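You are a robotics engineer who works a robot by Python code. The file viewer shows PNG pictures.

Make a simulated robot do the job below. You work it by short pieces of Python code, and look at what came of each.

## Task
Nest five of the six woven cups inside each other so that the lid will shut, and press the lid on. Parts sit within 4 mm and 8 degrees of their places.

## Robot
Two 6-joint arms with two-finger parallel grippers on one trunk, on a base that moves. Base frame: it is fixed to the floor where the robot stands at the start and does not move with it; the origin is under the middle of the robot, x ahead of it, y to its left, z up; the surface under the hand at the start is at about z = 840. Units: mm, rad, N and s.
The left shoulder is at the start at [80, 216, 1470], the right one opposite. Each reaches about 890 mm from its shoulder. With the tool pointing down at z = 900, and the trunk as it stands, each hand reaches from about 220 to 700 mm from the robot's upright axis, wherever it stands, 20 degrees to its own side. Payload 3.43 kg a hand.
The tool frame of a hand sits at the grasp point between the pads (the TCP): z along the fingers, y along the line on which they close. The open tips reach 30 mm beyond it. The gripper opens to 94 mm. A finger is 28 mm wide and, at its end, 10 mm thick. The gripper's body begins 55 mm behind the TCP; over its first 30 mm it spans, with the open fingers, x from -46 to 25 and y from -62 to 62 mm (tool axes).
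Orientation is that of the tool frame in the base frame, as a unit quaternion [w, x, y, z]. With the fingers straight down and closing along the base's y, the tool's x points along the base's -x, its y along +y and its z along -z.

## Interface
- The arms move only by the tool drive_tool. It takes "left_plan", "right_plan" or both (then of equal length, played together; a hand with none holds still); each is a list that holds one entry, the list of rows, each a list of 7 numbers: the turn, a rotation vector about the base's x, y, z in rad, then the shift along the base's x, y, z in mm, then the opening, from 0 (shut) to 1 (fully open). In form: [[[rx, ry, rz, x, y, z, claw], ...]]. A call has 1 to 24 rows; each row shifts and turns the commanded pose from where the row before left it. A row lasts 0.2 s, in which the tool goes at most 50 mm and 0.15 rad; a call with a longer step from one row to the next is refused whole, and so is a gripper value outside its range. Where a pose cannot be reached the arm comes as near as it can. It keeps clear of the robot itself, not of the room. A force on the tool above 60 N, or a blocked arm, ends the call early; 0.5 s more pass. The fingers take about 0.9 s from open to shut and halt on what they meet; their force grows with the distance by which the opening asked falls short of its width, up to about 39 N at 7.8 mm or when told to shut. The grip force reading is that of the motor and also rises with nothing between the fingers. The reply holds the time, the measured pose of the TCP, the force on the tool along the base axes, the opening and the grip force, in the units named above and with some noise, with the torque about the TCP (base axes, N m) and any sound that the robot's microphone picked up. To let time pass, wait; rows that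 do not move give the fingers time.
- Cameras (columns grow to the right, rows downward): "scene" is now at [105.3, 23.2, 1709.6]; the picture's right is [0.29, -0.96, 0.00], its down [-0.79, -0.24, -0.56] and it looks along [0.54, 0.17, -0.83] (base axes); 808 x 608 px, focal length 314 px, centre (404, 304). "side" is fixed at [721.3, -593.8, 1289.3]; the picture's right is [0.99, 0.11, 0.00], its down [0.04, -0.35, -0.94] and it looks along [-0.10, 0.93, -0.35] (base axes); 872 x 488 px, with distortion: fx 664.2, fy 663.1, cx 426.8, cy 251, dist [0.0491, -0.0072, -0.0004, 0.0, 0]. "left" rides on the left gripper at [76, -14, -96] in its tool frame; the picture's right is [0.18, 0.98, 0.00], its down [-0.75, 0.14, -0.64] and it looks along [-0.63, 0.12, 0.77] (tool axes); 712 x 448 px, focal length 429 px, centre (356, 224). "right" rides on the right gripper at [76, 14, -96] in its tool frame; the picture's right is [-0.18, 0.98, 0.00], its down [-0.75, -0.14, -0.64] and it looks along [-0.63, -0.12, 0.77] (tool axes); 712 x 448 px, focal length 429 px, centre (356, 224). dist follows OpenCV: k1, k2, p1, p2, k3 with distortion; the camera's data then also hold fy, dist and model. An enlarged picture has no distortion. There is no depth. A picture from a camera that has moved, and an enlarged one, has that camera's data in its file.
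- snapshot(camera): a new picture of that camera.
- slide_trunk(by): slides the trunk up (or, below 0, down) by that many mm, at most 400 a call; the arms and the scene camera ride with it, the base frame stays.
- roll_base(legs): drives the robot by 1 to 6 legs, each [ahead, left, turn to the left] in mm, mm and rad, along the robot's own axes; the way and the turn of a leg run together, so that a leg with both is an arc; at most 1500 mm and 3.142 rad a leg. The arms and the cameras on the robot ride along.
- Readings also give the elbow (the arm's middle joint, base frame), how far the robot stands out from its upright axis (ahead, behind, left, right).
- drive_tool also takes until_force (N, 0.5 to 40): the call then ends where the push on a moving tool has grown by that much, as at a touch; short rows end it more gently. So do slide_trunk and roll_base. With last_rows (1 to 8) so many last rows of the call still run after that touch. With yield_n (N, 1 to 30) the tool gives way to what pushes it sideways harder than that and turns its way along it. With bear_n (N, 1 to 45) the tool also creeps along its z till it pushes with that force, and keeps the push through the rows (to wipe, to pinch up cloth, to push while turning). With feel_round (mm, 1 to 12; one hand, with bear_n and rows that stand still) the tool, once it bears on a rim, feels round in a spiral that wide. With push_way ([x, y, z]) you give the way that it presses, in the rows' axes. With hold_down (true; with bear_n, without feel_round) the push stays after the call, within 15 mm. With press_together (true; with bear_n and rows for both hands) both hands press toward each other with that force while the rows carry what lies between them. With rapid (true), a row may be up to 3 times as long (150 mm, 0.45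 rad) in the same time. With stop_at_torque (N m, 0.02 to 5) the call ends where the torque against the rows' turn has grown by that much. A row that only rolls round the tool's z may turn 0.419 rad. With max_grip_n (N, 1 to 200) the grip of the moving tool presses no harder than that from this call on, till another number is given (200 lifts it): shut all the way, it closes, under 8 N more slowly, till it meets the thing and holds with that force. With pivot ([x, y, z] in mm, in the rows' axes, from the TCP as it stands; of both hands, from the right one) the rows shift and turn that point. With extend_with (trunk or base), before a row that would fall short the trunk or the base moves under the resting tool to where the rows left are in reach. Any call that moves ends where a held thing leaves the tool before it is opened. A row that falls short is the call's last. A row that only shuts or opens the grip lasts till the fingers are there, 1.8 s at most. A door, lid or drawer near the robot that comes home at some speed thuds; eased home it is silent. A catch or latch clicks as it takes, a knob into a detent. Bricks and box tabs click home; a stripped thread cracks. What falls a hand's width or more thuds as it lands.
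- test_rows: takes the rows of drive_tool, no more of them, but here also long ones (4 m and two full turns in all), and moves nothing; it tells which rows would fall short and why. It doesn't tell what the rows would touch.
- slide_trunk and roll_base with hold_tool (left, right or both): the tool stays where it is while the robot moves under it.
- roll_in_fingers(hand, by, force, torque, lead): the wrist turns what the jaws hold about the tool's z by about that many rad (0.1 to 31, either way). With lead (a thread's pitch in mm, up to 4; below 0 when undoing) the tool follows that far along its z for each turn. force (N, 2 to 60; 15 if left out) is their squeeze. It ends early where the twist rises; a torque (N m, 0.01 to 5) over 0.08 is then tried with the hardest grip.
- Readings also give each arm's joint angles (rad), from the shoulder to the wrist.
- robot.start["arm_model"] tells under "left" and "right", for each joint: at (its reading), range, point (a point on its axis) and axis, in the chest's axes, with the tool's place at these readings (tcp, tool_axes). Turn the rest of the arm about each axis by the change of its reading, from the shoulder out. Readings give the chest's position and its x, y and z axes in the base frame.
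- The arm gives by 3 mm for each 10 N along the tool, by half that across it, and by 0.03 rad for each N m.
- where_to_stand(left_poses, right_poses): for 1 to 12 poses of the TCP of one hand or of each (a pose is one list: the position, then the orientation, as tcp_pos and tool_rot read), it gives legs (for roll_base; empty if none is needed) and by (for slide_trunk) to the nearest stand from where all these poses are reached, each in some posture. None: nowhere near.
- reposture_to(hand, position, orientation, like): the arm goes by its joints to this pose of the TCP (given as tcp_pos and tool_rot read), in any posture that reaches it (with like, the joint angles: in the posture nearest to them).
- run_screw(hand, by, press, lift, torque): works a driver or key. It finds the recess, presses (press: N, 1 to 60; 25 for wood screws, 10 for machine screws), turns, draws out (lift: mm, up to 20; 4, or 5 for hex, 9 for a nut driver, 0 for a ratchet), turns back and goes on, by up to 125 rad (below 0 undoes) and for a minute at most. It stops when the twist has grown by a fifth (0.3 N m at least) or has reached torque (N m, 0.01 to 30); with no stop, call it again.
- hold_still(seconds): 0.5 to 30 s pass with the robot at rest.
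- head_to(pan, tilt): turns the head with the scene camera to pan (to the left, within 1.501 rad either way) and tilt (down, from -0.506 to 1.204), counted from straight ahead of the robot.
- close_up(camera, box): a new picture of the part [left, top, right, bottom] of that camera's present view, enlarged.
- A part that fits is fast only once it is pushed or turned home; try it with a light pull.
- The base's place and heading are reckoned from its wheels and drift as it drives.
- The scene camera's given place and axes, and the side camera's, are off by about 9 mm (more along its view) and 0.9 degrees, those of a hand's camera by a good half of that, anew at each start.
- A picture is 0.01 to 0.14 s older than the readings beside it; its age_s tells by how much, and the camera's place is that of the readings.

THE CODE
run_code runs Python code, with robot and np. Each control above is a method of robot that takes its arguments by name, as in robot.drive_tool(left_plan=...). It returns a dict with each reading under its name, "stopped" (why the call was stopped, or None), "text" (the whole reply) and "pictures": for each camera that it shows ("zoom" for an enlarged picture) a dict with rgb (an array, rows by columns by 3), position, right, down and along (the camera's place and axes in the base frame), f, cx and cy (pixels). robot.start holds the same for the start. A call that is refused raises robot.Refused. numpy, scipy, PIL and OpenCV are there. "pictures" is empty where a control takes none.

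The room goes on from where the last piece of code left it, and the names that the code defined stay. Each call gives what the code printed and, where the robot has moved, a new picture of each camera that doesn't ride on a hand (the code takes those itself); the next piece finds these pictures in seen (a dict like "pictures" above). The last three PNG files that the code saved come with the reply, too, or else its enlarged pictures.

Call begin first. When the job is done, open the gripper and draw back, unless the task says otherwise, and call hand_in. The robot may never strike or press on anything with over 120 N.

Request:
begin()

```text
The code runs in /workdir/runs/start0.
t: 0.0
left_tcp_pos: [247.7, 456.0, 999.3]
left_tool_rot: [0.0, 0.0, 1.0, 0.0]
left_wrist_force: [0.0, -0.2, -0.2]
left_ft_torque: [0.02, 0.0, 0.0]
left_finger_gap: 94.2
left_grip_force: 0.0
left_joint angles: [0.962, -0.133, 0.0, 2.136, 0.0, -2.004, -0.962]
left_elbow: [75.2, 203.6, 1103.9]
right_tcp_pos: [515.8, -122.6, 998.5]
right_tool_rot: [0.0, 0.0, 1.0, 0.0]
right_wrist_force: [0.6, -0.3, 0.4]
right_ft_torque: [-0.02, 0.0, -0.01]
right_finger_gap: 93.8
right_grip_force: 0.0
right_joint angles: [-0.209, 0.274, 0.0, 1.648, 0.0, -1.922, 0.209]
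right_elbow: [212.0, -185.7, 1131.0]
trunk travel left (down, up): [-801.0, 39.0]
robot x, y, heading: [0.1, 0.4, -0.0]
stands out: [561.0, 332.0, 518.0, 304.0]
chest position: [0.3, -0.6, 1469.6]
chest axes: [[1.0, 0.0, -0.0002], [0.0, 1.0, -0.0001], [0.0002, 0.0001, 1.0]]
head pan, tilt: [0.298, 0.974]
at 0 s; pictures: scene, side
```

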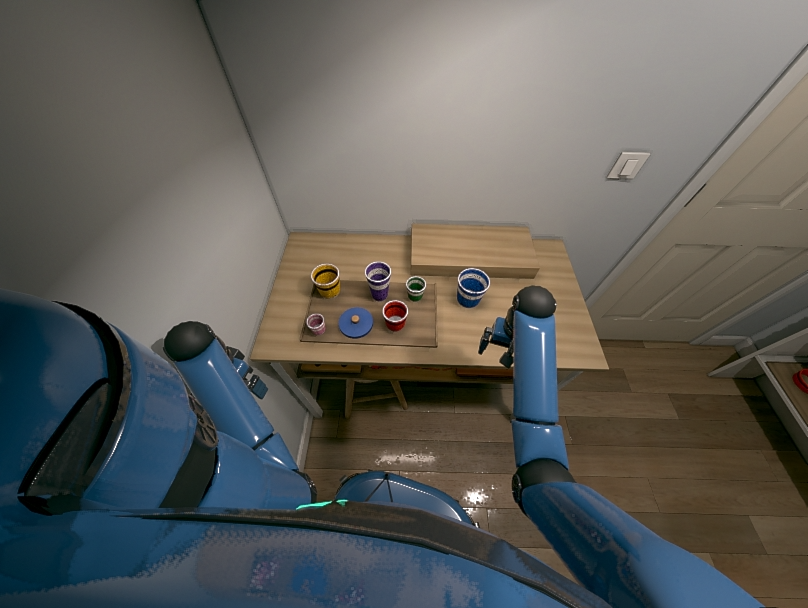

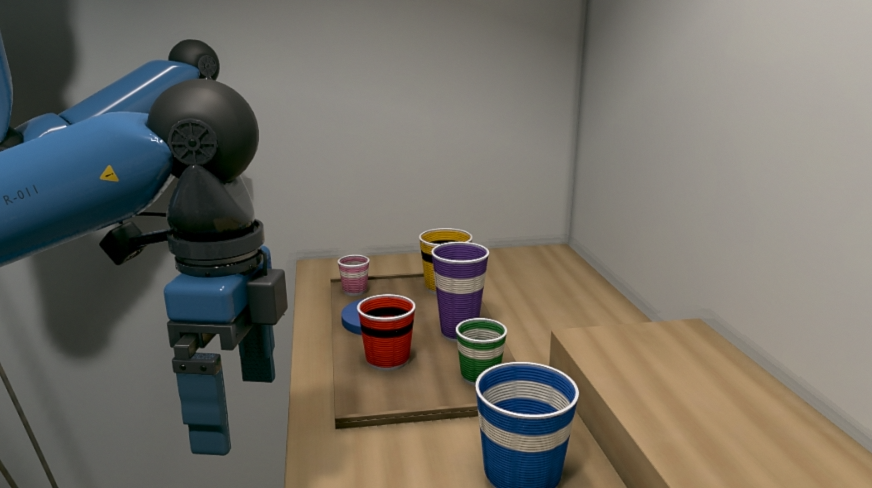

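```python
from PIL import Image
import json
print({k:(v if k not in('pictures','arm_model','text') else '...') for k,v in robot.start.items()})
print(json.dumps(robot.start['arm_model']))
for c,p in robot.start['pictures'].items():
    print(c,{k:v for k,v in p.items() if k!='rgb'})
z1=robot.close_up(camera='scene',box=[290,240,500,360])
z2=robot.close_up(camera='side',box=[320,210,600,488])
print(z1['text'])
print({k:v for k,v in z1['pictures']['zoom'].items() if k!='rgb'}, z1['pictures']['zoom']['rgb'].shape)
print({k:v for k,v in z2['pictures']['zoom'].items() if k!='rgb'}, z2['pictures']['zoom']['rgb'].shape)
```

```text
{'stopped': None, 'text': '...', 't': 0.0, 'left_tcp_pos': [247.7, 456.0, 999.3], 'left_tool_rot': [0.0, 0.0, 1.0, 0.0], 'left_wrist_force': [0.0, -0.2, -0.2], 'left_ft_torque': [0.02, 0.0, 0.0], 'left_finger_gap': 94.2, 'left_grip_force': 0.0, 'left_joint angles': [0.962, -0.133, 0.0, 2.136, 0.0, -2.004, -0.962], 'left_elbow': [75.2, 203.6, 1103.9], 'right_tcp_pos': [515.8, -122.6, 998.5], 'right_tool_rot': [0.0, 0.0, 1.0, 0.0], 'right_wrist_force': [0.6, -0.3, 0.4], 'right_ft_torque': [-0.02, 0.0, -0.01], 'right_finger_gap': 93.8, 'right_grip_force': 0.0, 'right_joint angles': [-0.209, 0.274, 0.0, 1.648, 0.0, -1.922, 0.209], 'right_elbow': [212.0, -185.7, 1131.0], 'trunk travel left (down, up)': [-801.0, 39.0], 'robot x, y, heading': [0.1, 0.4, -0.0], 'stands out': [561.0, 332.0, 518.0, 304.0], 'chest position': [0.3, -0.6, 1469.6], 'chest axes': [[1.0, 0.0, -0.0002], [0.0, 1.0, -0.0001], [0.0002, 0.0001, 1.0]], 'head pan, tilt': [0.298, 0.974], 'pictures': '...', 'arm_model': '...'}
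{"left": {"at": [0.9622, -0.13334, 0.0, 2.13663, -0.00017, -2.00311, -0.96237], "range": [[-1.8675, 1.8675], [-1.15192, 2.16421], [0.0, 0.0], [0.03491, 2.56563], [-2.86234, 2.86234], [-2.00713, 2.00713], [-3.00197, 3.00197]], "point": [[79.7, 215.5, 102.1], [79.8, 215.6, 0.2], [71.5, 203.7, -107.5], [73.3, 206.2, -363.9], [134.9, 294.6, -354.9], [246.9, 455.4, -264.4], [247.0, 455.4, -334.4]], "axis": [[-0.0002, -0.0001, 1.0], [0.8205, -0.5717, 0.0001], [0.0, 0.0, 0.0], [0.8205, -0.5717, 0.0001], [-0.519, -0.7449, -0.4193], [0.8205, -0.5717, 0.0], [-0.0002, -0.0003, 1.0]], "slides": [false, false, false, false, false, false, false], "tcp": [247.0, 455.5, -469.4], "tool_axes": [[-1.0, 0.0001, -0.0002], [0.0001, 1.0, 0.0003], [0.0002, 0.0003, -1.0]]}, "right": {"at": [-0.20979, 0.27402, 0.0, 1.64724, 0.0, -1.92126, 0.20961], "range": [[-1.8675, 1.8675], [-1.15192, 2.16421], [0.0, 0.0], [0.03491, 2.56563], [-2.86234, 2.86234], [-2.00713, 2.00713], [-3.00197, 3.00197]], "point": [[79.7, -215.7, 102.1], [79.8, -215.7, 0.2], [108.6, -209.6, -104.5], [210.6, -187.9, -338.7], [316.4, -165.3, -338.5], [514.7, -123.1, -264.4], [514.7, -123.1, -334.4]], "axis": [[0.0002, 0.0001, -1.0], [0.2082, -0.9781, 0.0], [0.0, 0.0, 0.0], [0.2082, -0.9781, 0.0], [0.9186, 0.1955, 0.3435], [0.2082, -0.9781, 0.0001], [0.0001, 0.0, -1.0]], "slides": [false, false, false, false, false, false, false], "tcp": [514.8, -123.1, -469.4], "tool_axes": [[-1.0, 0.0, -0.0001], [0.0, 1.0, 0.0], [0.0001, 0.0, -1.0]]}}
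scene {'position': array([ 105.3,   23.2, 1709.6]), 'right': array([ 0.2935, -0.956 ,  0.    ]), 'down': array([-0.7906, -0.2427, -0.5622]), 'along': array([ 0.5374,  0.165 , -0.827 ]), 'f': 313.8, 'cx': 404.0, 'cy': 304.0, 'age_s': 0.025}
right {'position': array([ 438.6, -107.9, 1095.5]), 'right': array([1.831e-01, 9.831e-01, 5.000e-04]), 'down': array([ 0.7535, -0.1406,  0.6422]), 'along': array([ 0.6314, -0.1172, -0.7665]), 'f': 428.7, 'cx': 356.0, 'cy': 224.0, 'age_s': 0.037}
left {'position': array([ 170.6,  441.2, 1095.6]), 'right': array([-1.826e-01,  9.832e-01, -1.000e-04]), 'down': array([0.7538, 0.1401, 0.642 ]), 'along': array([ 0.6312,  0.1172, -0.7667]), 'f': 428.7, 'cx': 356.0, 'cy': 224.0, 'age_s': 0.03}
side {'position': array([ 721.3, -593.8, 1289.3]), 'right': array([0.9944, 0.1058, 0.    ]), 'down': array([ 0.0369, -0.3473, -0.937 ]), 'along': array([-0.0991,  0.9318, -0.3493]), 'f': 664.2, 'cx': 426.8, 'cy': 251.0, 'fy': 663.1, 'dist': array([ 0.0491, -0.0072, -0.0004,  0.    ,  0.    ]), 'model': 'radial', 'age_s': 0.099}
3.85 times; it has an f, cx and cy of its own
{'position': array([ 105.3,   23.2, 1709.6]), 'right': array([ 0.2935, -0.956 ,  0.    ]), 'down': array([-0.7906, -0.2427, -0.5622]), 'along': array([ 0.5374,  0.165 , -0.827 ]), 'f': 1207.2, 'cx': 438.6, 'cy': 319.4, 'age_s': 0.025} (608, 808, 3)
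{'position': array([ 721.3, -593.8, 1289.3]), 'right': array([0.9944, 0.1058, 0.    ]), 'down': array([ 0.0369, -0.3473, -0.937 ]), 'along': array([-0.0991,  0.9318, -0.3493]), 'f': 1168.2, 'cx': 377.9, 'cy': 72.0, 'age_s': 0.099} (487, 872, 3)
at 0 s; pictures: 002_zoom.png, 003_zoom.png
```

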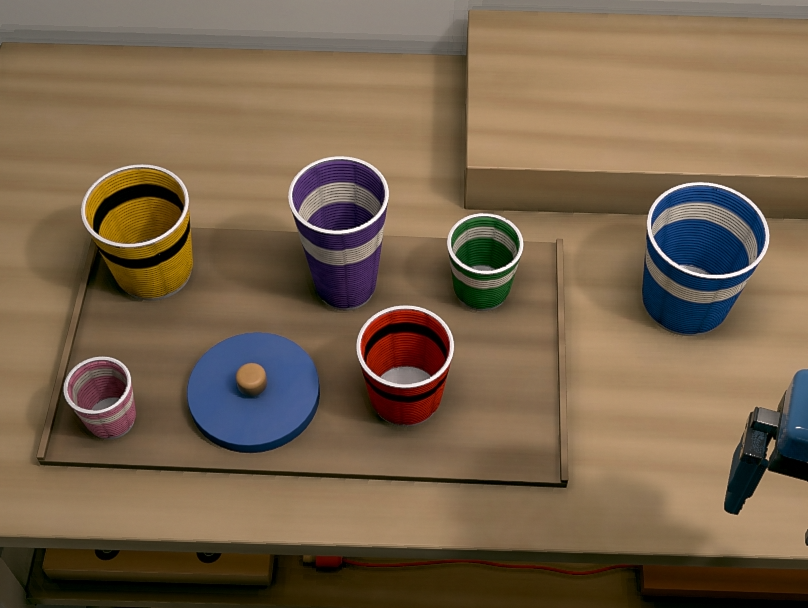

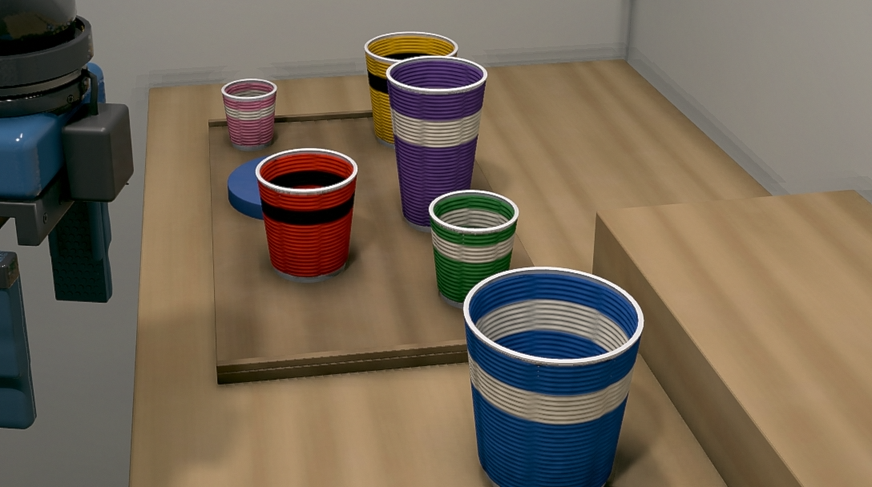

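```python
import cv2
from scipy.optimize import least_squares
from scipy.spatial.transform import Rotation as Rot
def proj(c,P):
    P=np.atleast_2d(np.asarray(P,float))-c['position']
    x=P@c['right']/(P@c['along']); y=P@c['down']/(P@c['along'])
    if 'dist' in c:
        k1,k2,p1,p2,k3=c['dist']; r2=x*x+y*y; g=1+k1*r2+k2*r2**2+k3*r2**3
        x,y=x*g+2*p1*x*y+p2*(r2+2*x*x), y*g+p1*(r2+2*y*y)+2*p2*x*y
    return np.stack([c['cx']+c['f']*x,c['cy']+c.get('fy',c['f'])*y],-1)
def ray(c,uv):
    uv=np.atleast_2d(np.asarray(uv,float))
    x=(uv[:,0]-c['cx'])/c['f']; y=(uv[:,1]-c['cy'])/c.get('fy',c['f'])
    d=c['along'][None]+x[:,None]*c['right']+y[:,None]*c['down']
    return d/np.linalg.norm(d,axis=1,keepdims=True)
def onz(c,uv,z):
    d=ray(c,uv); t=(z-c['position'][2])/d[:,2]
    return c['position']+d*t[:,None]
def tri(obs):
    A=np.zeros((3,3));b=np.zeros(3)
    for c,uv in obs:
        d=ray(c,uv)[0]; M=np.eye(3)-np.outer(d,d); A+=M; b+=M@c['position']
    P=np.linalg.solve(A,b)
    return P,[float(np.linalg.norm(np.cross(P-c['position'],ray(c,uv)[0]))) for c,uv in obs]
Z1=z1['pictures']['zoom'];Z2=z2['pictures']['zoom']
rims={'yellow':((136,206),(411.5,46),107,94),'purple':((339,196),(437,74),100,101),'green':((485,243),(473.5,211.5),76,91),'blue':((707,231),(553.5,314),122,180),'red':((405,347),(306.5,170),97,102),'pink':((98,385),(249,89),67,56)}
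for k,(a,b,wa,wb) in rims.items():
    P,e=tri([(Z1,a),(Z2,b)])
    print(k,P.round(1),np.round(e,1),wa/Z1['f']*((P-Z1['position'])@Z1['along']),wb/Z2['f']*((P-Z2['position'])@Z2['along']))
print(tri([(Z1,(568,487)),(Z2,(218,383))]))
print(tri([(Z1,(466,169)),(Z2,(596,212))]))
print(onz(Z1,[(254,391),(251,378)],860))
a=robot.close_up(camera='scene',box=[298,255,432,345])
b=robot.close_up(camera='side',box=[330,220,520,390])
for c in ['left','right']:
    Image.fromarray(robot.start['pictures'][c]['rgb']).save(c+'0.png')
Image.fromarray(a['pictures']['zoom']['rgb']).save('a.png')
Image.fromarray(b['pictures']['zoom']['rgb']).save('b.png')
```

```text
yellow [644.8 452.8 927.3] [3.7 3.7] 89.31977760140326 89.25325036770398
purple [677.8 282.3 963.3] [2.9 2.9] 80.15813119247113 80.79906037770562
green [712.7 168.4 901.1] [3.6 3.6] 64.14979179047067 65.95018119393472
blue [761.4  -7.  926.6] [1.7 1.7] 100.57277187446803 103.16231796268927
red [585.7 197.7 914. ] [3.5 3.5] 75.9277242009015 77.01238993700431
pink [494.  423.1 889.5] [5. 5.] 52.897958890569406 53.197292694150725
(array([549.45728268,  49.1588458 , 825.86132152]), [4.259194029058435, 4.259194029058673])
(array([803.66091106, 211.61052047, 882.87463498]), [2.7074748954001584, 2.7074748954002192])
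[[545.362793   316.28627137 860.        ]
 [556.22306295 323.32523275 860.        ]]
at 0 s; pictures: right0.png, a.png, b.png
```

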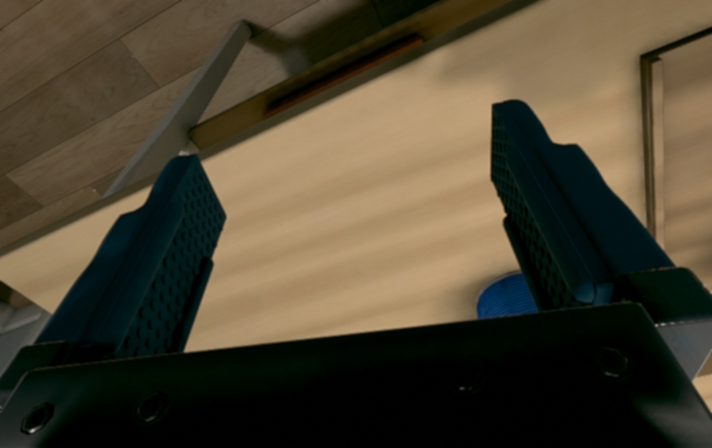

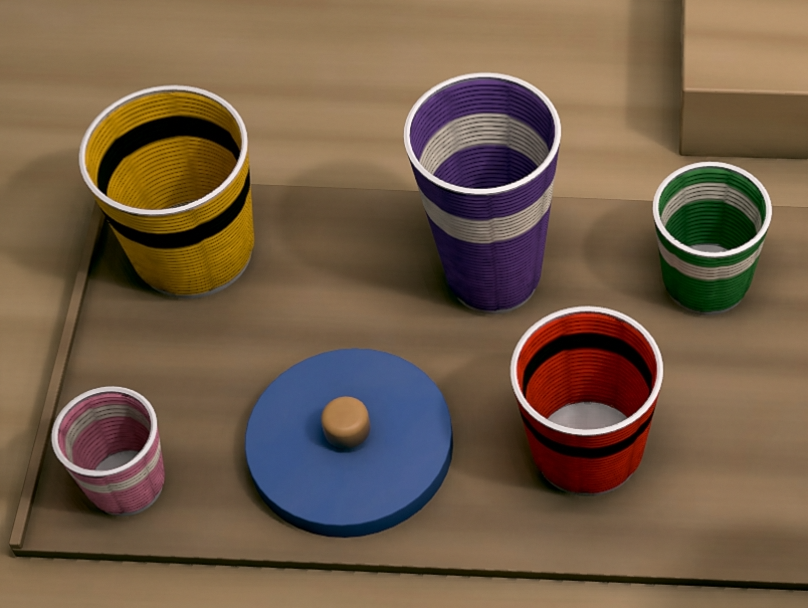

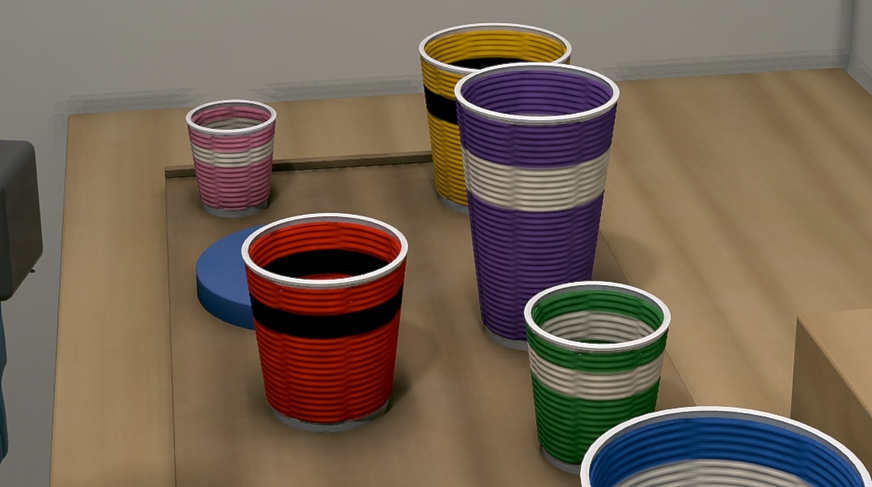

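```python
S=robot.start['pictures']['scene']
print('table corners',onz(S,[(251,359),(608,367),(290,233),(563,238)],828).round(0))
print('stool legs',onz(S,[(348,416),(405,408),(318,416)],0).round(0))
for z in (150,250,350): print('base front',onz(S,[(385,472),(345,482),(470,515)],z).round(0))
q=[0,0,1,0]
L=[[645,453,930]+q,[645,453,1060]+q,[761,-7,1060]+q,[761,-7,930]+q,[494,423,890]+q,[586,198,910]+q,[713,168,900]+q,[550,320,860]+q]
r=robot.where_to_stand(left_poses=L); print(r['text'])
r=robot.where_to_stand(left_poses=[L[0],L[1],L[4],L[7]],right_poses=[L[2],L[3],L[5],L[6]]); print(r['text'])
a=robot.close_up(camera='side',box=[140,280,320,470])
b=robot.close_up(camera='scene',box=[240,330,620,530])
```

```text
table corners [[ 349.  584.  828.]
 [ 639. -451.  828.]
 [ 873.  738.  828.]
 [1166. -311.  828.]]
stool legs [[443. 437.   0.]
 [571. 161.   0.]
 [396. 589.   0.]]
base front [[ 239.  152.  150.]
 [ 151.  305.  150.]
 [ 193. -235.  150.]]
base front [[ 230.  143.  250.]
 [ 148.  287.  250.]
 [ 187. -218.  250.]]
base front [[ 221.  135.  350.]
 [ 145.  269.  350.]
 [ 181. -202.  350.]]
legs: [[75.0, 0.0, 0.0], [0.0, 0.0, -0.524]]
by: 0.0
legs: None
by: None
at 0 s; pictures: scene, side, 008_zoom.png, 009_zoom.png
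```

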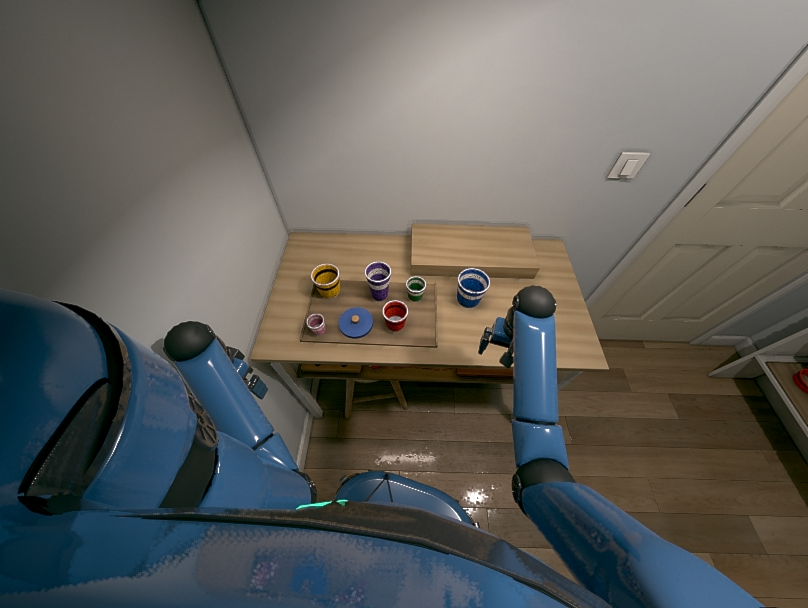

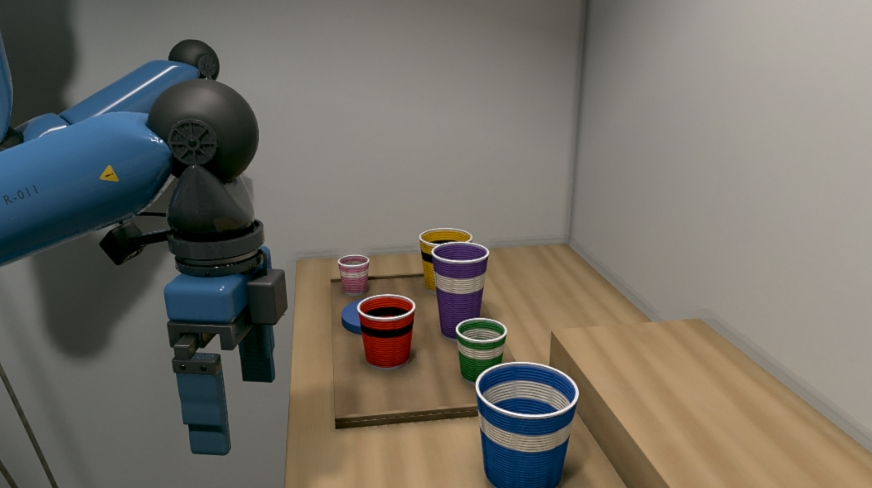

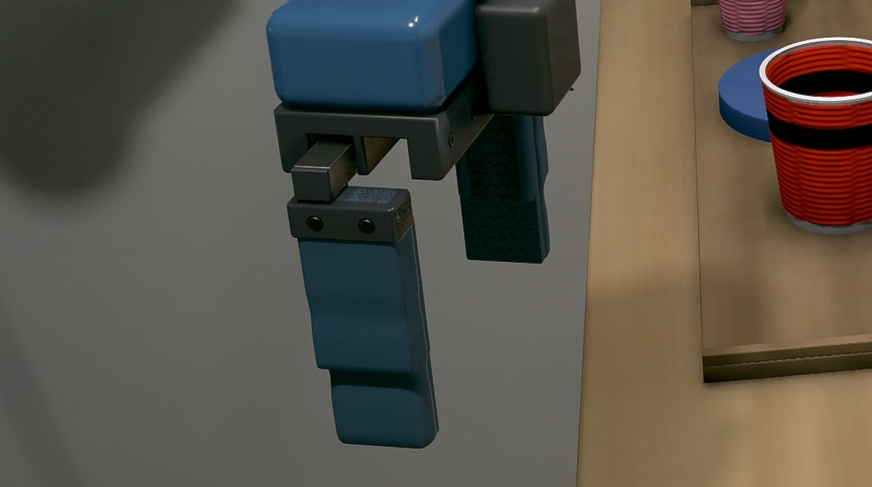

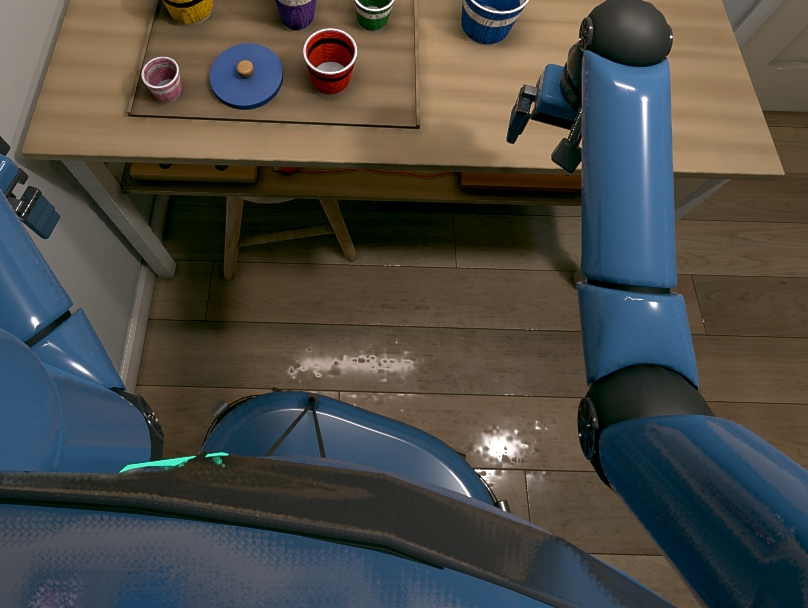

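```python
st={'last':robot.start}
op={'left':1.0,'right':1.0}
def upd(r):
    if 'left_tcp_pos' in r: st['last']=r
    return r
def pose(h):
    r=st['last']; q=r[h+'_tool_rot']
    return np.array(r[h+'_tcp_pos'],float),Rot.from_quat([q[1],q[2],q[3],q[0]])
DOWN=Rot.from_quat([0,1,0,0])
def yawR(a): return Rot.from_rotvec([0,0,a])*DOWN
def brief(h,r=None):
    r=r or st['last']
    p,R=pose(h); e=(R*DOWN.inv()).as_rotvec()
    print(h,'t',r['t'],'p',p,'rv',e.round(3),'F',r[h+'_wrist_force'],'T',r[h+'_ft_torque'],'gap',r[h+'_finger_gap'],'gf',r[h+'_grip_force'],'stop',r['stopped'])
def mkrows(h,p=None,R=None,step=30,rstep=0.1,o=None,d=None):
    p0,R0=pose(h)
    dp=np.zeros(3) if p is None else np.array(p,float)-p0
    if d is not None: dp=np.array(d,float)
    rv=np.zeros(3) if R is None else (R*R0.inv()).as_rotvec()
    n=int(max(1,np.ceil(np.linalg.norm(dp)/step),np.ceil(np.linalg.norm(rv)/rstep)))
    o=op[h] if o is None else o
    return [[float(x) for x in list(rv/n)+list(dp/n)+[o]] for _ in range(n)]
def drive(h,rows,quiet=False,**kw):
    for i in range(0,len(rows),24):
        r=upd(robot.drive_tool(**{h+'_plan':[rows[i:i+24]]},**kw))
        op[h]=rows[i:i+24][-1][6]
        if r['stopped']: break
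    if not quiet or r['stopped']: brief(h,r)
    return r
def go(h,p=None,R=None,step=30,rstep=0.1,o=None,d=None,quiet=False,**kw):
    return drive(h,mkrows(h,p,R,step,rstep,o,d),quiet=quiet,**kw)
def test(h,p=None,R=None):
    print(robot.test_rows(**{h+'_plan':[mkrows(h,p,R,step=48,rstep=0.14)[:24]]})['text'])
test('right',[400,-330,1000],DOWN)
r=go('right',[400,-330,1000],DOWN)
print(r['text'])
r=upd(robot.roll_base(legs=[[140,0,0]]))
print(r['text'])
```

```text
every row is in reach
right t 2.2 p [ 396.8 -330.4  998.2] rv [0. 0. 0.] F [-0.1, -0.5, -1.2] T [0.02, -0.01, 0.02] gap 93.8 gf 0.0 stop None
t: 2.2
left_tcp_pos: [247.9, 456.1, 999.0]
left_tool_rot: [0.0, 0.0, 1.0, 0.0]
left_wrist_force: [0.1, 0.6, -0.1]
left_ft_torque: [0.01, 0.0, 0.0]
left_finger_gap: 94.2
left_grip_force: 0.0
left_joint angles: [0.962, -0.133, 0.0, 2.136, 0.0, -2.002, -0.962]
left_elbow: [75.2, 203.6, 1103.9]
right_tcp_pos: [396.8, -330.4, 998.2]
right_tool_rot: [0.0, 0.0, 1.0, 0.0]
right_wrist_force: [-0.1, -0.5, -1.2]
right_ft_torque: [0.02, -0.01, 0.02]
right_finger_gap: 93.8
right_grip_force: 0.0
right_joint angles: [0.349, -0.012, 0.0, 2.007, 0.0, -1.995, -0.349]
right_elbow: [108.5, -226.0, 1107.7]
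right joints allow a turn about the tool's z of: [3.316, -2.618]
trunk travel left (down, up): [-801.0, 39.0]
robot x, y, heading: [0.1, 0.4, -0.0]
stands out: [448.0, 332.0, 518.0, 393.0]
chest position: [0.5, -0.5, 1469.6]
chest axes: [[1.0, 0.0, -0.0003], [0.0, 1.0, -0.0001], [0.0003, 0.0001, 1.0]]
head pan, tilt: [0.298, 0.974]
t: 3.9
left_tcp_pos: [392.1, 454.0, 998.3]
left_tool_rot: [-0.003, 0.0, 1.0, -0.001]
left_wrist_force: [0.2, -0.2, -0.4]
left_ft_torque: [0.02, 0.03, 0.01]
left_finger_gap: 94.2
left_grip_force: 0.1
left_joint angles: [0.962, -0.133, 0.0, 2.135, -0.002, -2.004, -0.962]
left_elbow: [215.3, 205.5, 1105.6]
right_tcp_pos: [541.0, -331.4, 997.6]
right_tool_rot: [-0.001, 0.001, 1.0, 0.0]
right_wrist_force: [-0.5, -1.5, 0.0]
right_ft_torque: [-0.01, 0.03, 0.0]
right_finger_gap: 93.8
right_grip_force: 0.2
right_joint angles: [0.347, -0.01, 0.0, 2.005, 0.0, -1.997, -0.347]
right_elbow: [253.5, -226.5, 1105.9]
trunk travel left (down, up): [-801.0, 39.0]
robot x, y, heading: [144.5, -1.0, -0.0]
stands out: [451.0, 358.0, 518.0, 393.0]
chest position: [146.2, -0.2, 1469.2]
chest axes: [[1.0, -0.0015, -0.0027], [0.0015, 1.0, 0.0], [0.0027, 0.0, 1.0]]
head pan, tilt: [0.298, 0.974]
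at 4 s; pictures: scene, side
```

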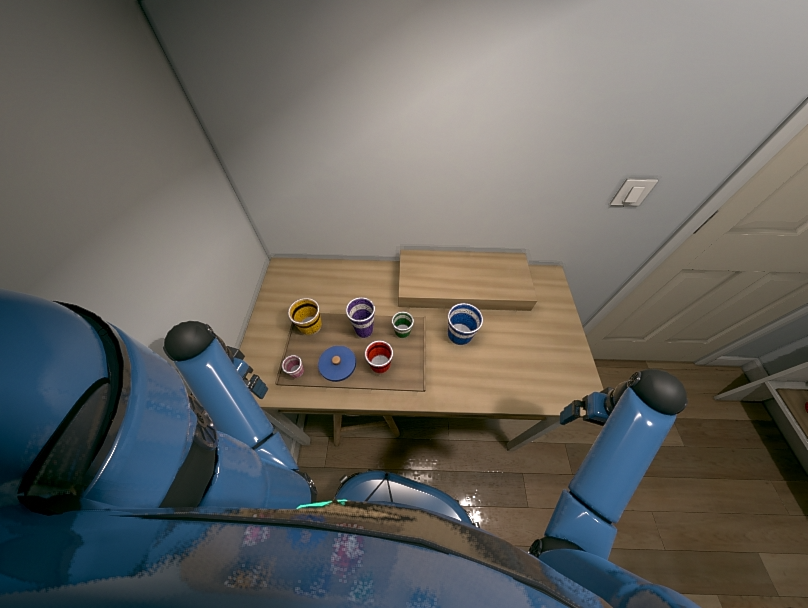

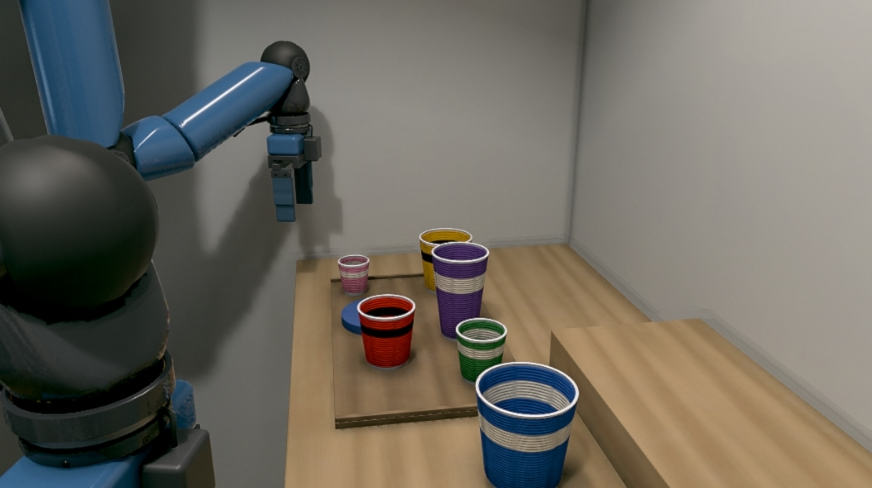

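```python
views=[]
def snap(cam,name=None):
    r=robot.snapshot(camera=cam); c=r['pictures'][cam]
    if name: Image.fromarray(c['rgb']).save(name+'.png')
    return c
def zoom(cam,box,name=None):
    r=robot.close_up(camera=cam,box=[int(round(v)) for v in box]); c=r['pictures']['zoom']
    if name: Image.fromarray(c['rgb']).save(name+'.png')
    return c
def hview(h='left',name=None):
    upd(robot.hold_still(seconds=0.5))
    c=snap(h,name); p,R=pose(h); c=dict(c); c['tcp']=p; c['R']=R; c['gap']=st['last'][h+'_finger_gap']; c['hand']=h
    views.append(c); return c
test('left',[645,453,1015],DOWN)
go('left',[645,453,1015],DOWN)
c=hview('left','v0'); brief('left')
```

```text
every row is in reach
left t 6.1 p [ 641.8  453.  1013.8] rv [ 0.002 -0.002  0.   ] F [0.2, -0.6, 0.2] T [-0.02, 0.0, -0.02] gap 94.2 gf 0.1 stop None
left t 6.6 p [ 641.3  453.  1013.9] rv [ 0.002 -0.002  0.   ] F [0.9, 0.7, 0.6] T [0.03, 0.01, -0.01] gap 94.2 gf 0.1 stop None
at 7 s; pictures: scene, side, v0.png
```

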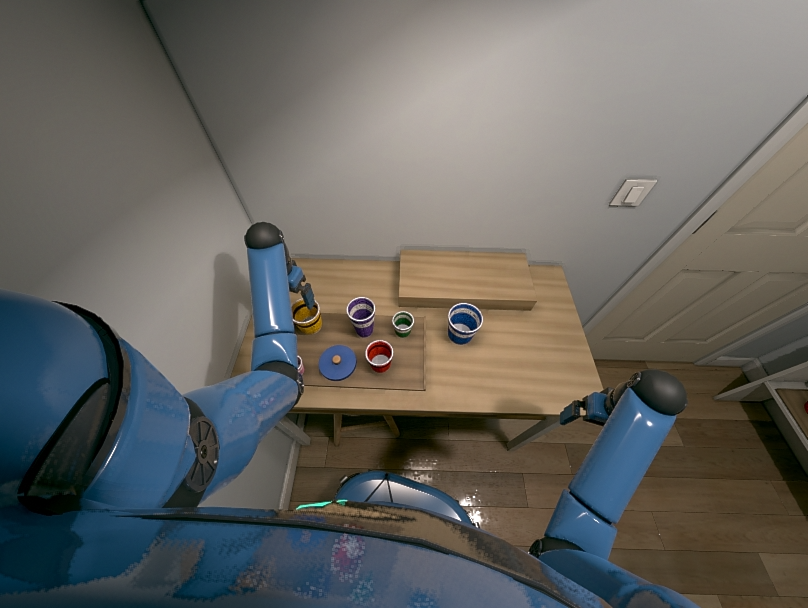

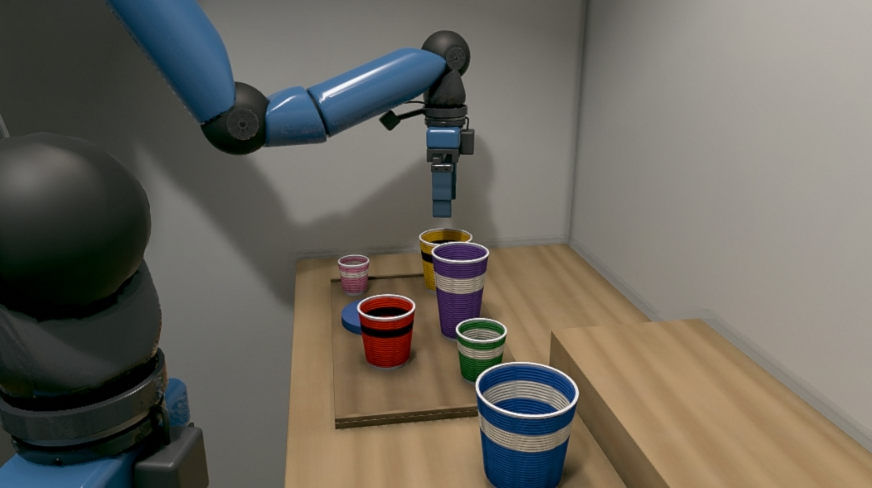

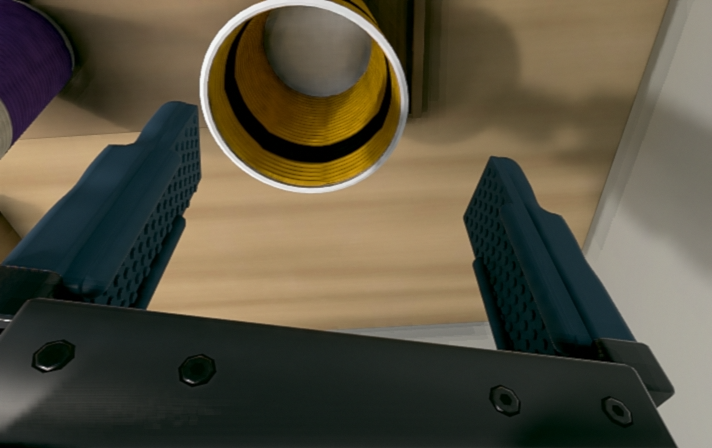

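```python
go('left',[665,453,1015],DOWN); hview('left','v1')
go('left',[645,470,1005],yawR(1.2)); hview('left','v2')
go('left',[645,435,1005],yawR(-1.2),rstep=0.14); hview('left','v3')
go('left',[650,453,985],DOWN,rstep=0.14); hview('left','v4')
ims=[v['rgb'] for v in views[-4:]]
Image.fromarray(np.vstack([np.hstack(ims[:2]),np.hstack(ims[2:])])).save('m.png')
```

```text
left t 7.3 p [ 663.3  454.3 1017.3] rv [0. 0. 0.] F [0.2, 1.0, 0.5] T [0.03, 0.03, -0.02] gap 94.2 gf 0.1 stop None
left t 10.8 p [ 647.4  470.4 1005.3] rv [ 0.    -0.002  1.201] F [0.0, 0.3, -1.1] T [0.0, 0.03, 0.01] gap 94.2 gf 0.1 stop None
left t 15.5 p [ 644.4  433.6 1004.4] rv [-0.002 -0.004 -1.205] F [0.7, 0.2, -1.1] T [0.0, -0.01, 0.03] gap 94.2 gf 0.0 stop None
left t 18.1 p [650.4 452.4 983.7] rv [0.    0.006 0.004] F [0.2, 0.5, 0.2] T [-0.02, -0.02, 0.01] gap 94.2 gf 0.0 stop None
at 19 s; pictures: scene, side, v3.png, v4.png, m.png
```

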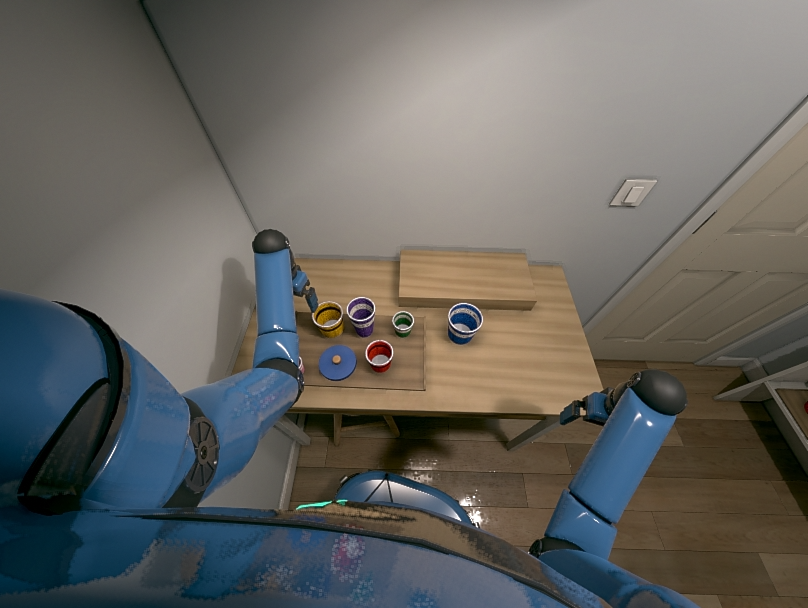

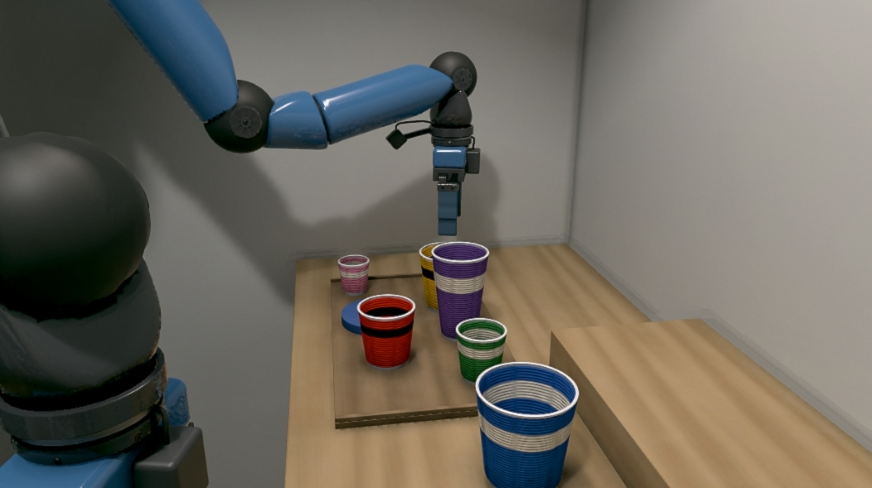

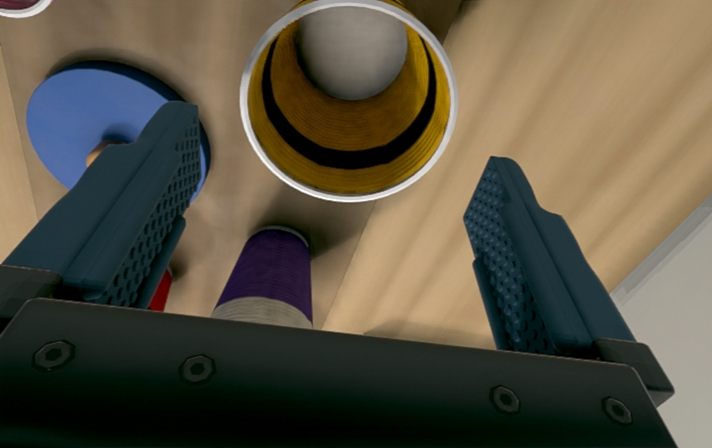

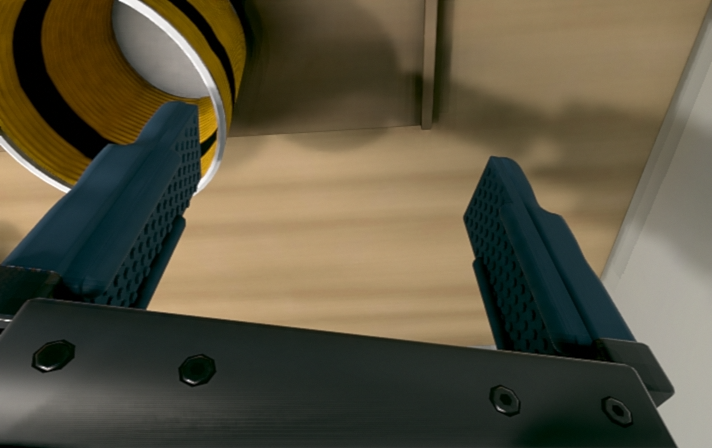

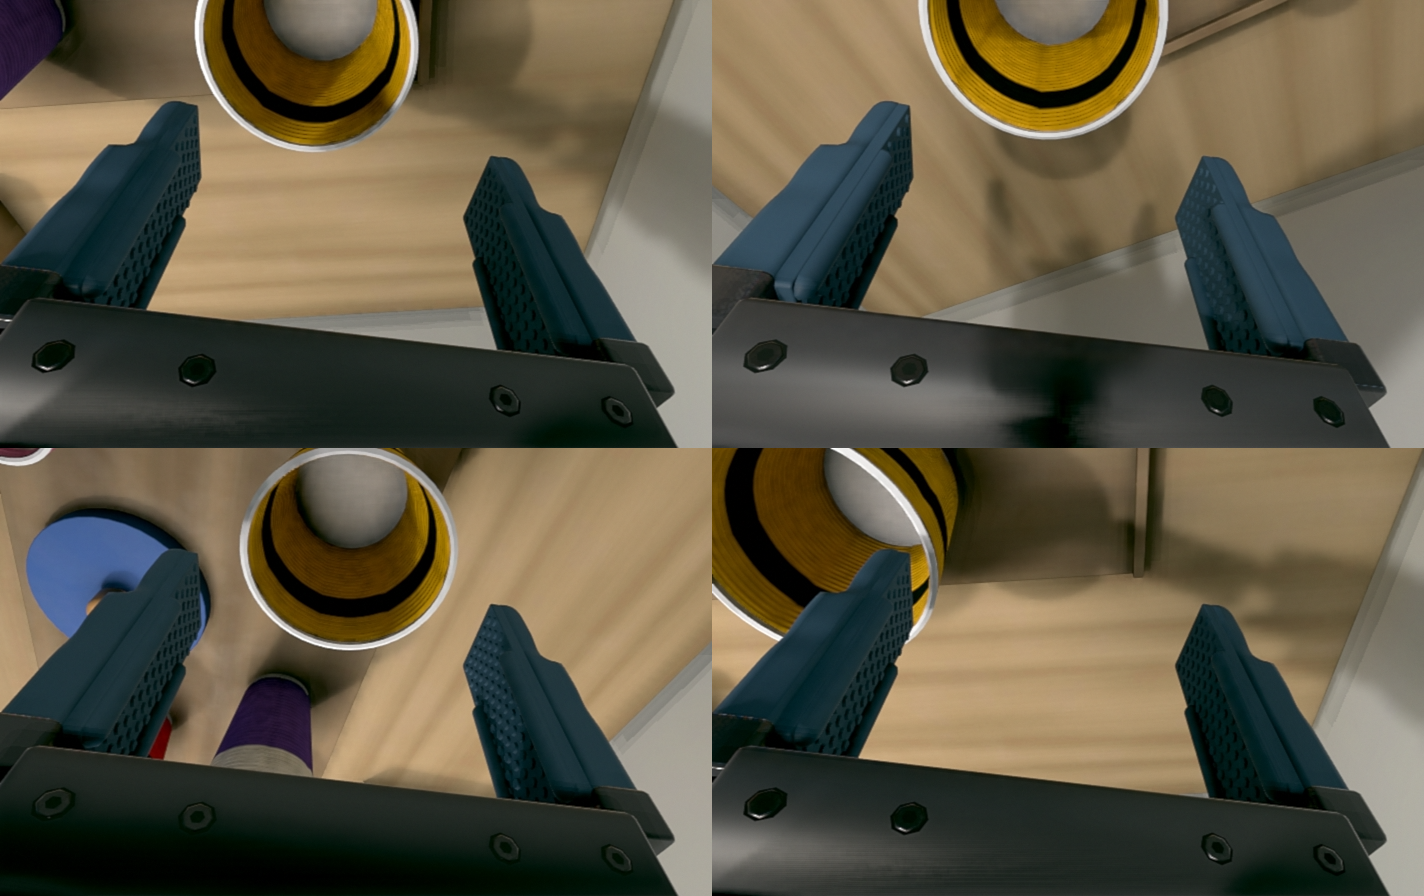

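```python
from scipy.ndimage import map_coordinates
def circ(C,r,n=120,a=None):
    a=np.linspace(0,2*np.pi,n,endpoint=False) if a is None else a
    return np.array(C)[None]+r*np.stack([np.cos(a),np.sin(a),0*a],1)
def rimpts(c,C,r,w=6,n=120,thr=130):
    # centre line of the white rim band
    im=c['rgb'].astype(float).min(2)
    a=np.linspace(0,2*np.pi,n,endpoint=False); out=[]
    s=np.linspace(-w,w,int(w*20)+1)
    for t in a:
        P=np.array(C)[None]+(r+s)[:,None]*np.array([np.cos(t),np.sin(t),0])
        uv=proj(c,P)
        ok=(uv[:,0]>1)&(uv[:,0]<im.shape[1]-2)&(uv[:,1]>1)&(uv[:,1]<im.shape[0]-2)
        if not ok.all(): continue
        v=map_coordinates(im,[uv[:,1]-.5,uv[:,0]-.5],order=1)
        i=v.argmax()
        if v[i]<thr: continue
        lv=v[i]-0.3*(v[i]-v.min())
        lo=i;hi=i
        while lo>0 and v[lo]>lv: lo-=1
        while hi<len(s)-1 and v[hi]>lv: hi+=1
        if lo==0 or hi==len(s)-1: continue
        wd=s[hi]-s[lo]
        if wd<1.0 or wd>5: continue
        out.append((uv[lo]+uv[hi])/2)
    return np.array(out).reshape(-1,2)
def fit2(P):
    A=np.c_[2*P[:,0],2*P[:,1],np.ones(len(P))]; s=np.linalg.lstsq(A,(P[:,:2]**2).sum(1),rcond=None)[0]
    x0=[s[0],s[1],np.sqrt(s[2]+s[0]**2+s[1]**2)]
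    f=least_squares(lambda x:np.hypot(P[:,0]-x[0],P[:,1]-x[1])-x[2],x0,loss='soft_l1',f_scale=0.3)
    return f.x,np.sqrt(np.mean(f.fun**2))
def findrim(c,C,r,w=12,thr=130):
    C=np.array(C,float)
    for ww in (w,5,4):
        uv=rimpts(c,C,r,ww,thr=thr)
        if len(uv)<12: return None
        x,e=fit2(onz(c,uv,C[2])); C[:2]=x[:2]; r=x[2]
    P=onz(c,uv,C[2]); k=np.abs(np.hypot(P[:,0]-C[0],P[:,1]-C[1])-r)<1.0
    return uv[k],C,r,e
seeds=[[(203,90),(405,105),(310,189),(290,3)],[(198,30),(414,40),(315,149),(230,110)],[(211,10),(452,15),(340,135),(250,95)],[(243,100),(455,105),(350,199),(350,4)],[(222,125),(180,40),(60,187),(205,182),(130,3)]]
obs=[]
for i,(c,s) in enumerate(zip(views,seeds)):
    x,_=fit2(onz(c,s,930)); o=findrim(c,[x[0],x[1],930],x[2],w=6)
    print(i,len(o[0]),o[1].round(1),round(o[2],2),round(o[3],2)); obs.append(o[0])
def res(x):
    out=[]
    for c,uv in zip(views[:4],obs[:4]):
        P=onz(c,uv,x[2]); out.append(np.hypot(P[:,0]-x[0],P[:,1]-x[1])-x[3])
    return np.concatenate(out)
f=least_squares(res,[645,453,930,43]); print(f.x,np.sqrt(np.mean(f.fun**2)))
r=upd(robot.hold_still(seconds=2)); print(r['text'])
c=snap('left','v5')
zoom('scene',[270,280,405,390],'a'); zoom('side',[390,190,535,330],'b')
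```

```text
0 93 [651.6 430.4 930. ] 44.46 0.12
1 61 [650.5 429.8 930. ] 44.08 0.08
2 68 [650.3 437.7 930. ] 44.55 0.06
3 99 [644.8 426.9 930. ] 44.48 0.05
4 39 [660.1 356.7 930. ] 44.59 0.41
[645.0965362  431.58341102 942.95892845  41.49775757] 2.1190279029657115
t: 20.6
left_tcp_pos: [650.4, 452.1, 983.8]
left_tool_rot: [-0.003, 0.001, 1.0, -0.001]
left_wrist_force: [-0.6, 0.3, 0.8]
left_mean force: [0.23, 0.28, 0.01]
left_ft_torque: [-0.01, 0.03, 0.01]
left_finger_gap: 94.2
left_grip_force: 0.0
left_joint angles: [0.506, 0.398, 0.0, 1.414, -0.002, -1.817, -0.506]
left_elbow: [376.7, 297.8, 1150.3]
right_tcp_pos: [537.6, -330.9, 998.5]
right_tool_rot: [0.0, 0.002, 1.0, 0.0]
right_wrist_force: [-0.1, -0.1, -0.1]
right_mean force: [0.01, 0.03, -0.08]
right_ft_torque: [0.02, -0.01, 0.0]
right_finger_gap: 93.8
right_grip_force: 0.0
right_joint angles: [0.347, -0.01, 0.0, 2.005, 0.0, -1.995, -0.347]
right_elbow: [253.5, -226.5, 1105.9]
trunk travel left (down, up): [-801.0, 39.0]
robot x, y, heading: [141.3, 0.8, -0.004]
stands out: [562.0, 359.0, 516.0, 392.0]
chest position: [141.2, 1.8, 1468.6]
chest axes: [[1.0, -0.0015, -0.0002], [0.0015, 1.0, 0.0], [0.0002, 0.0, 1.0]]
head pan, tilt: [0.298, 0.974]
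at 21 s; pictures: scene, side, v5.png, a.png, b.png
```

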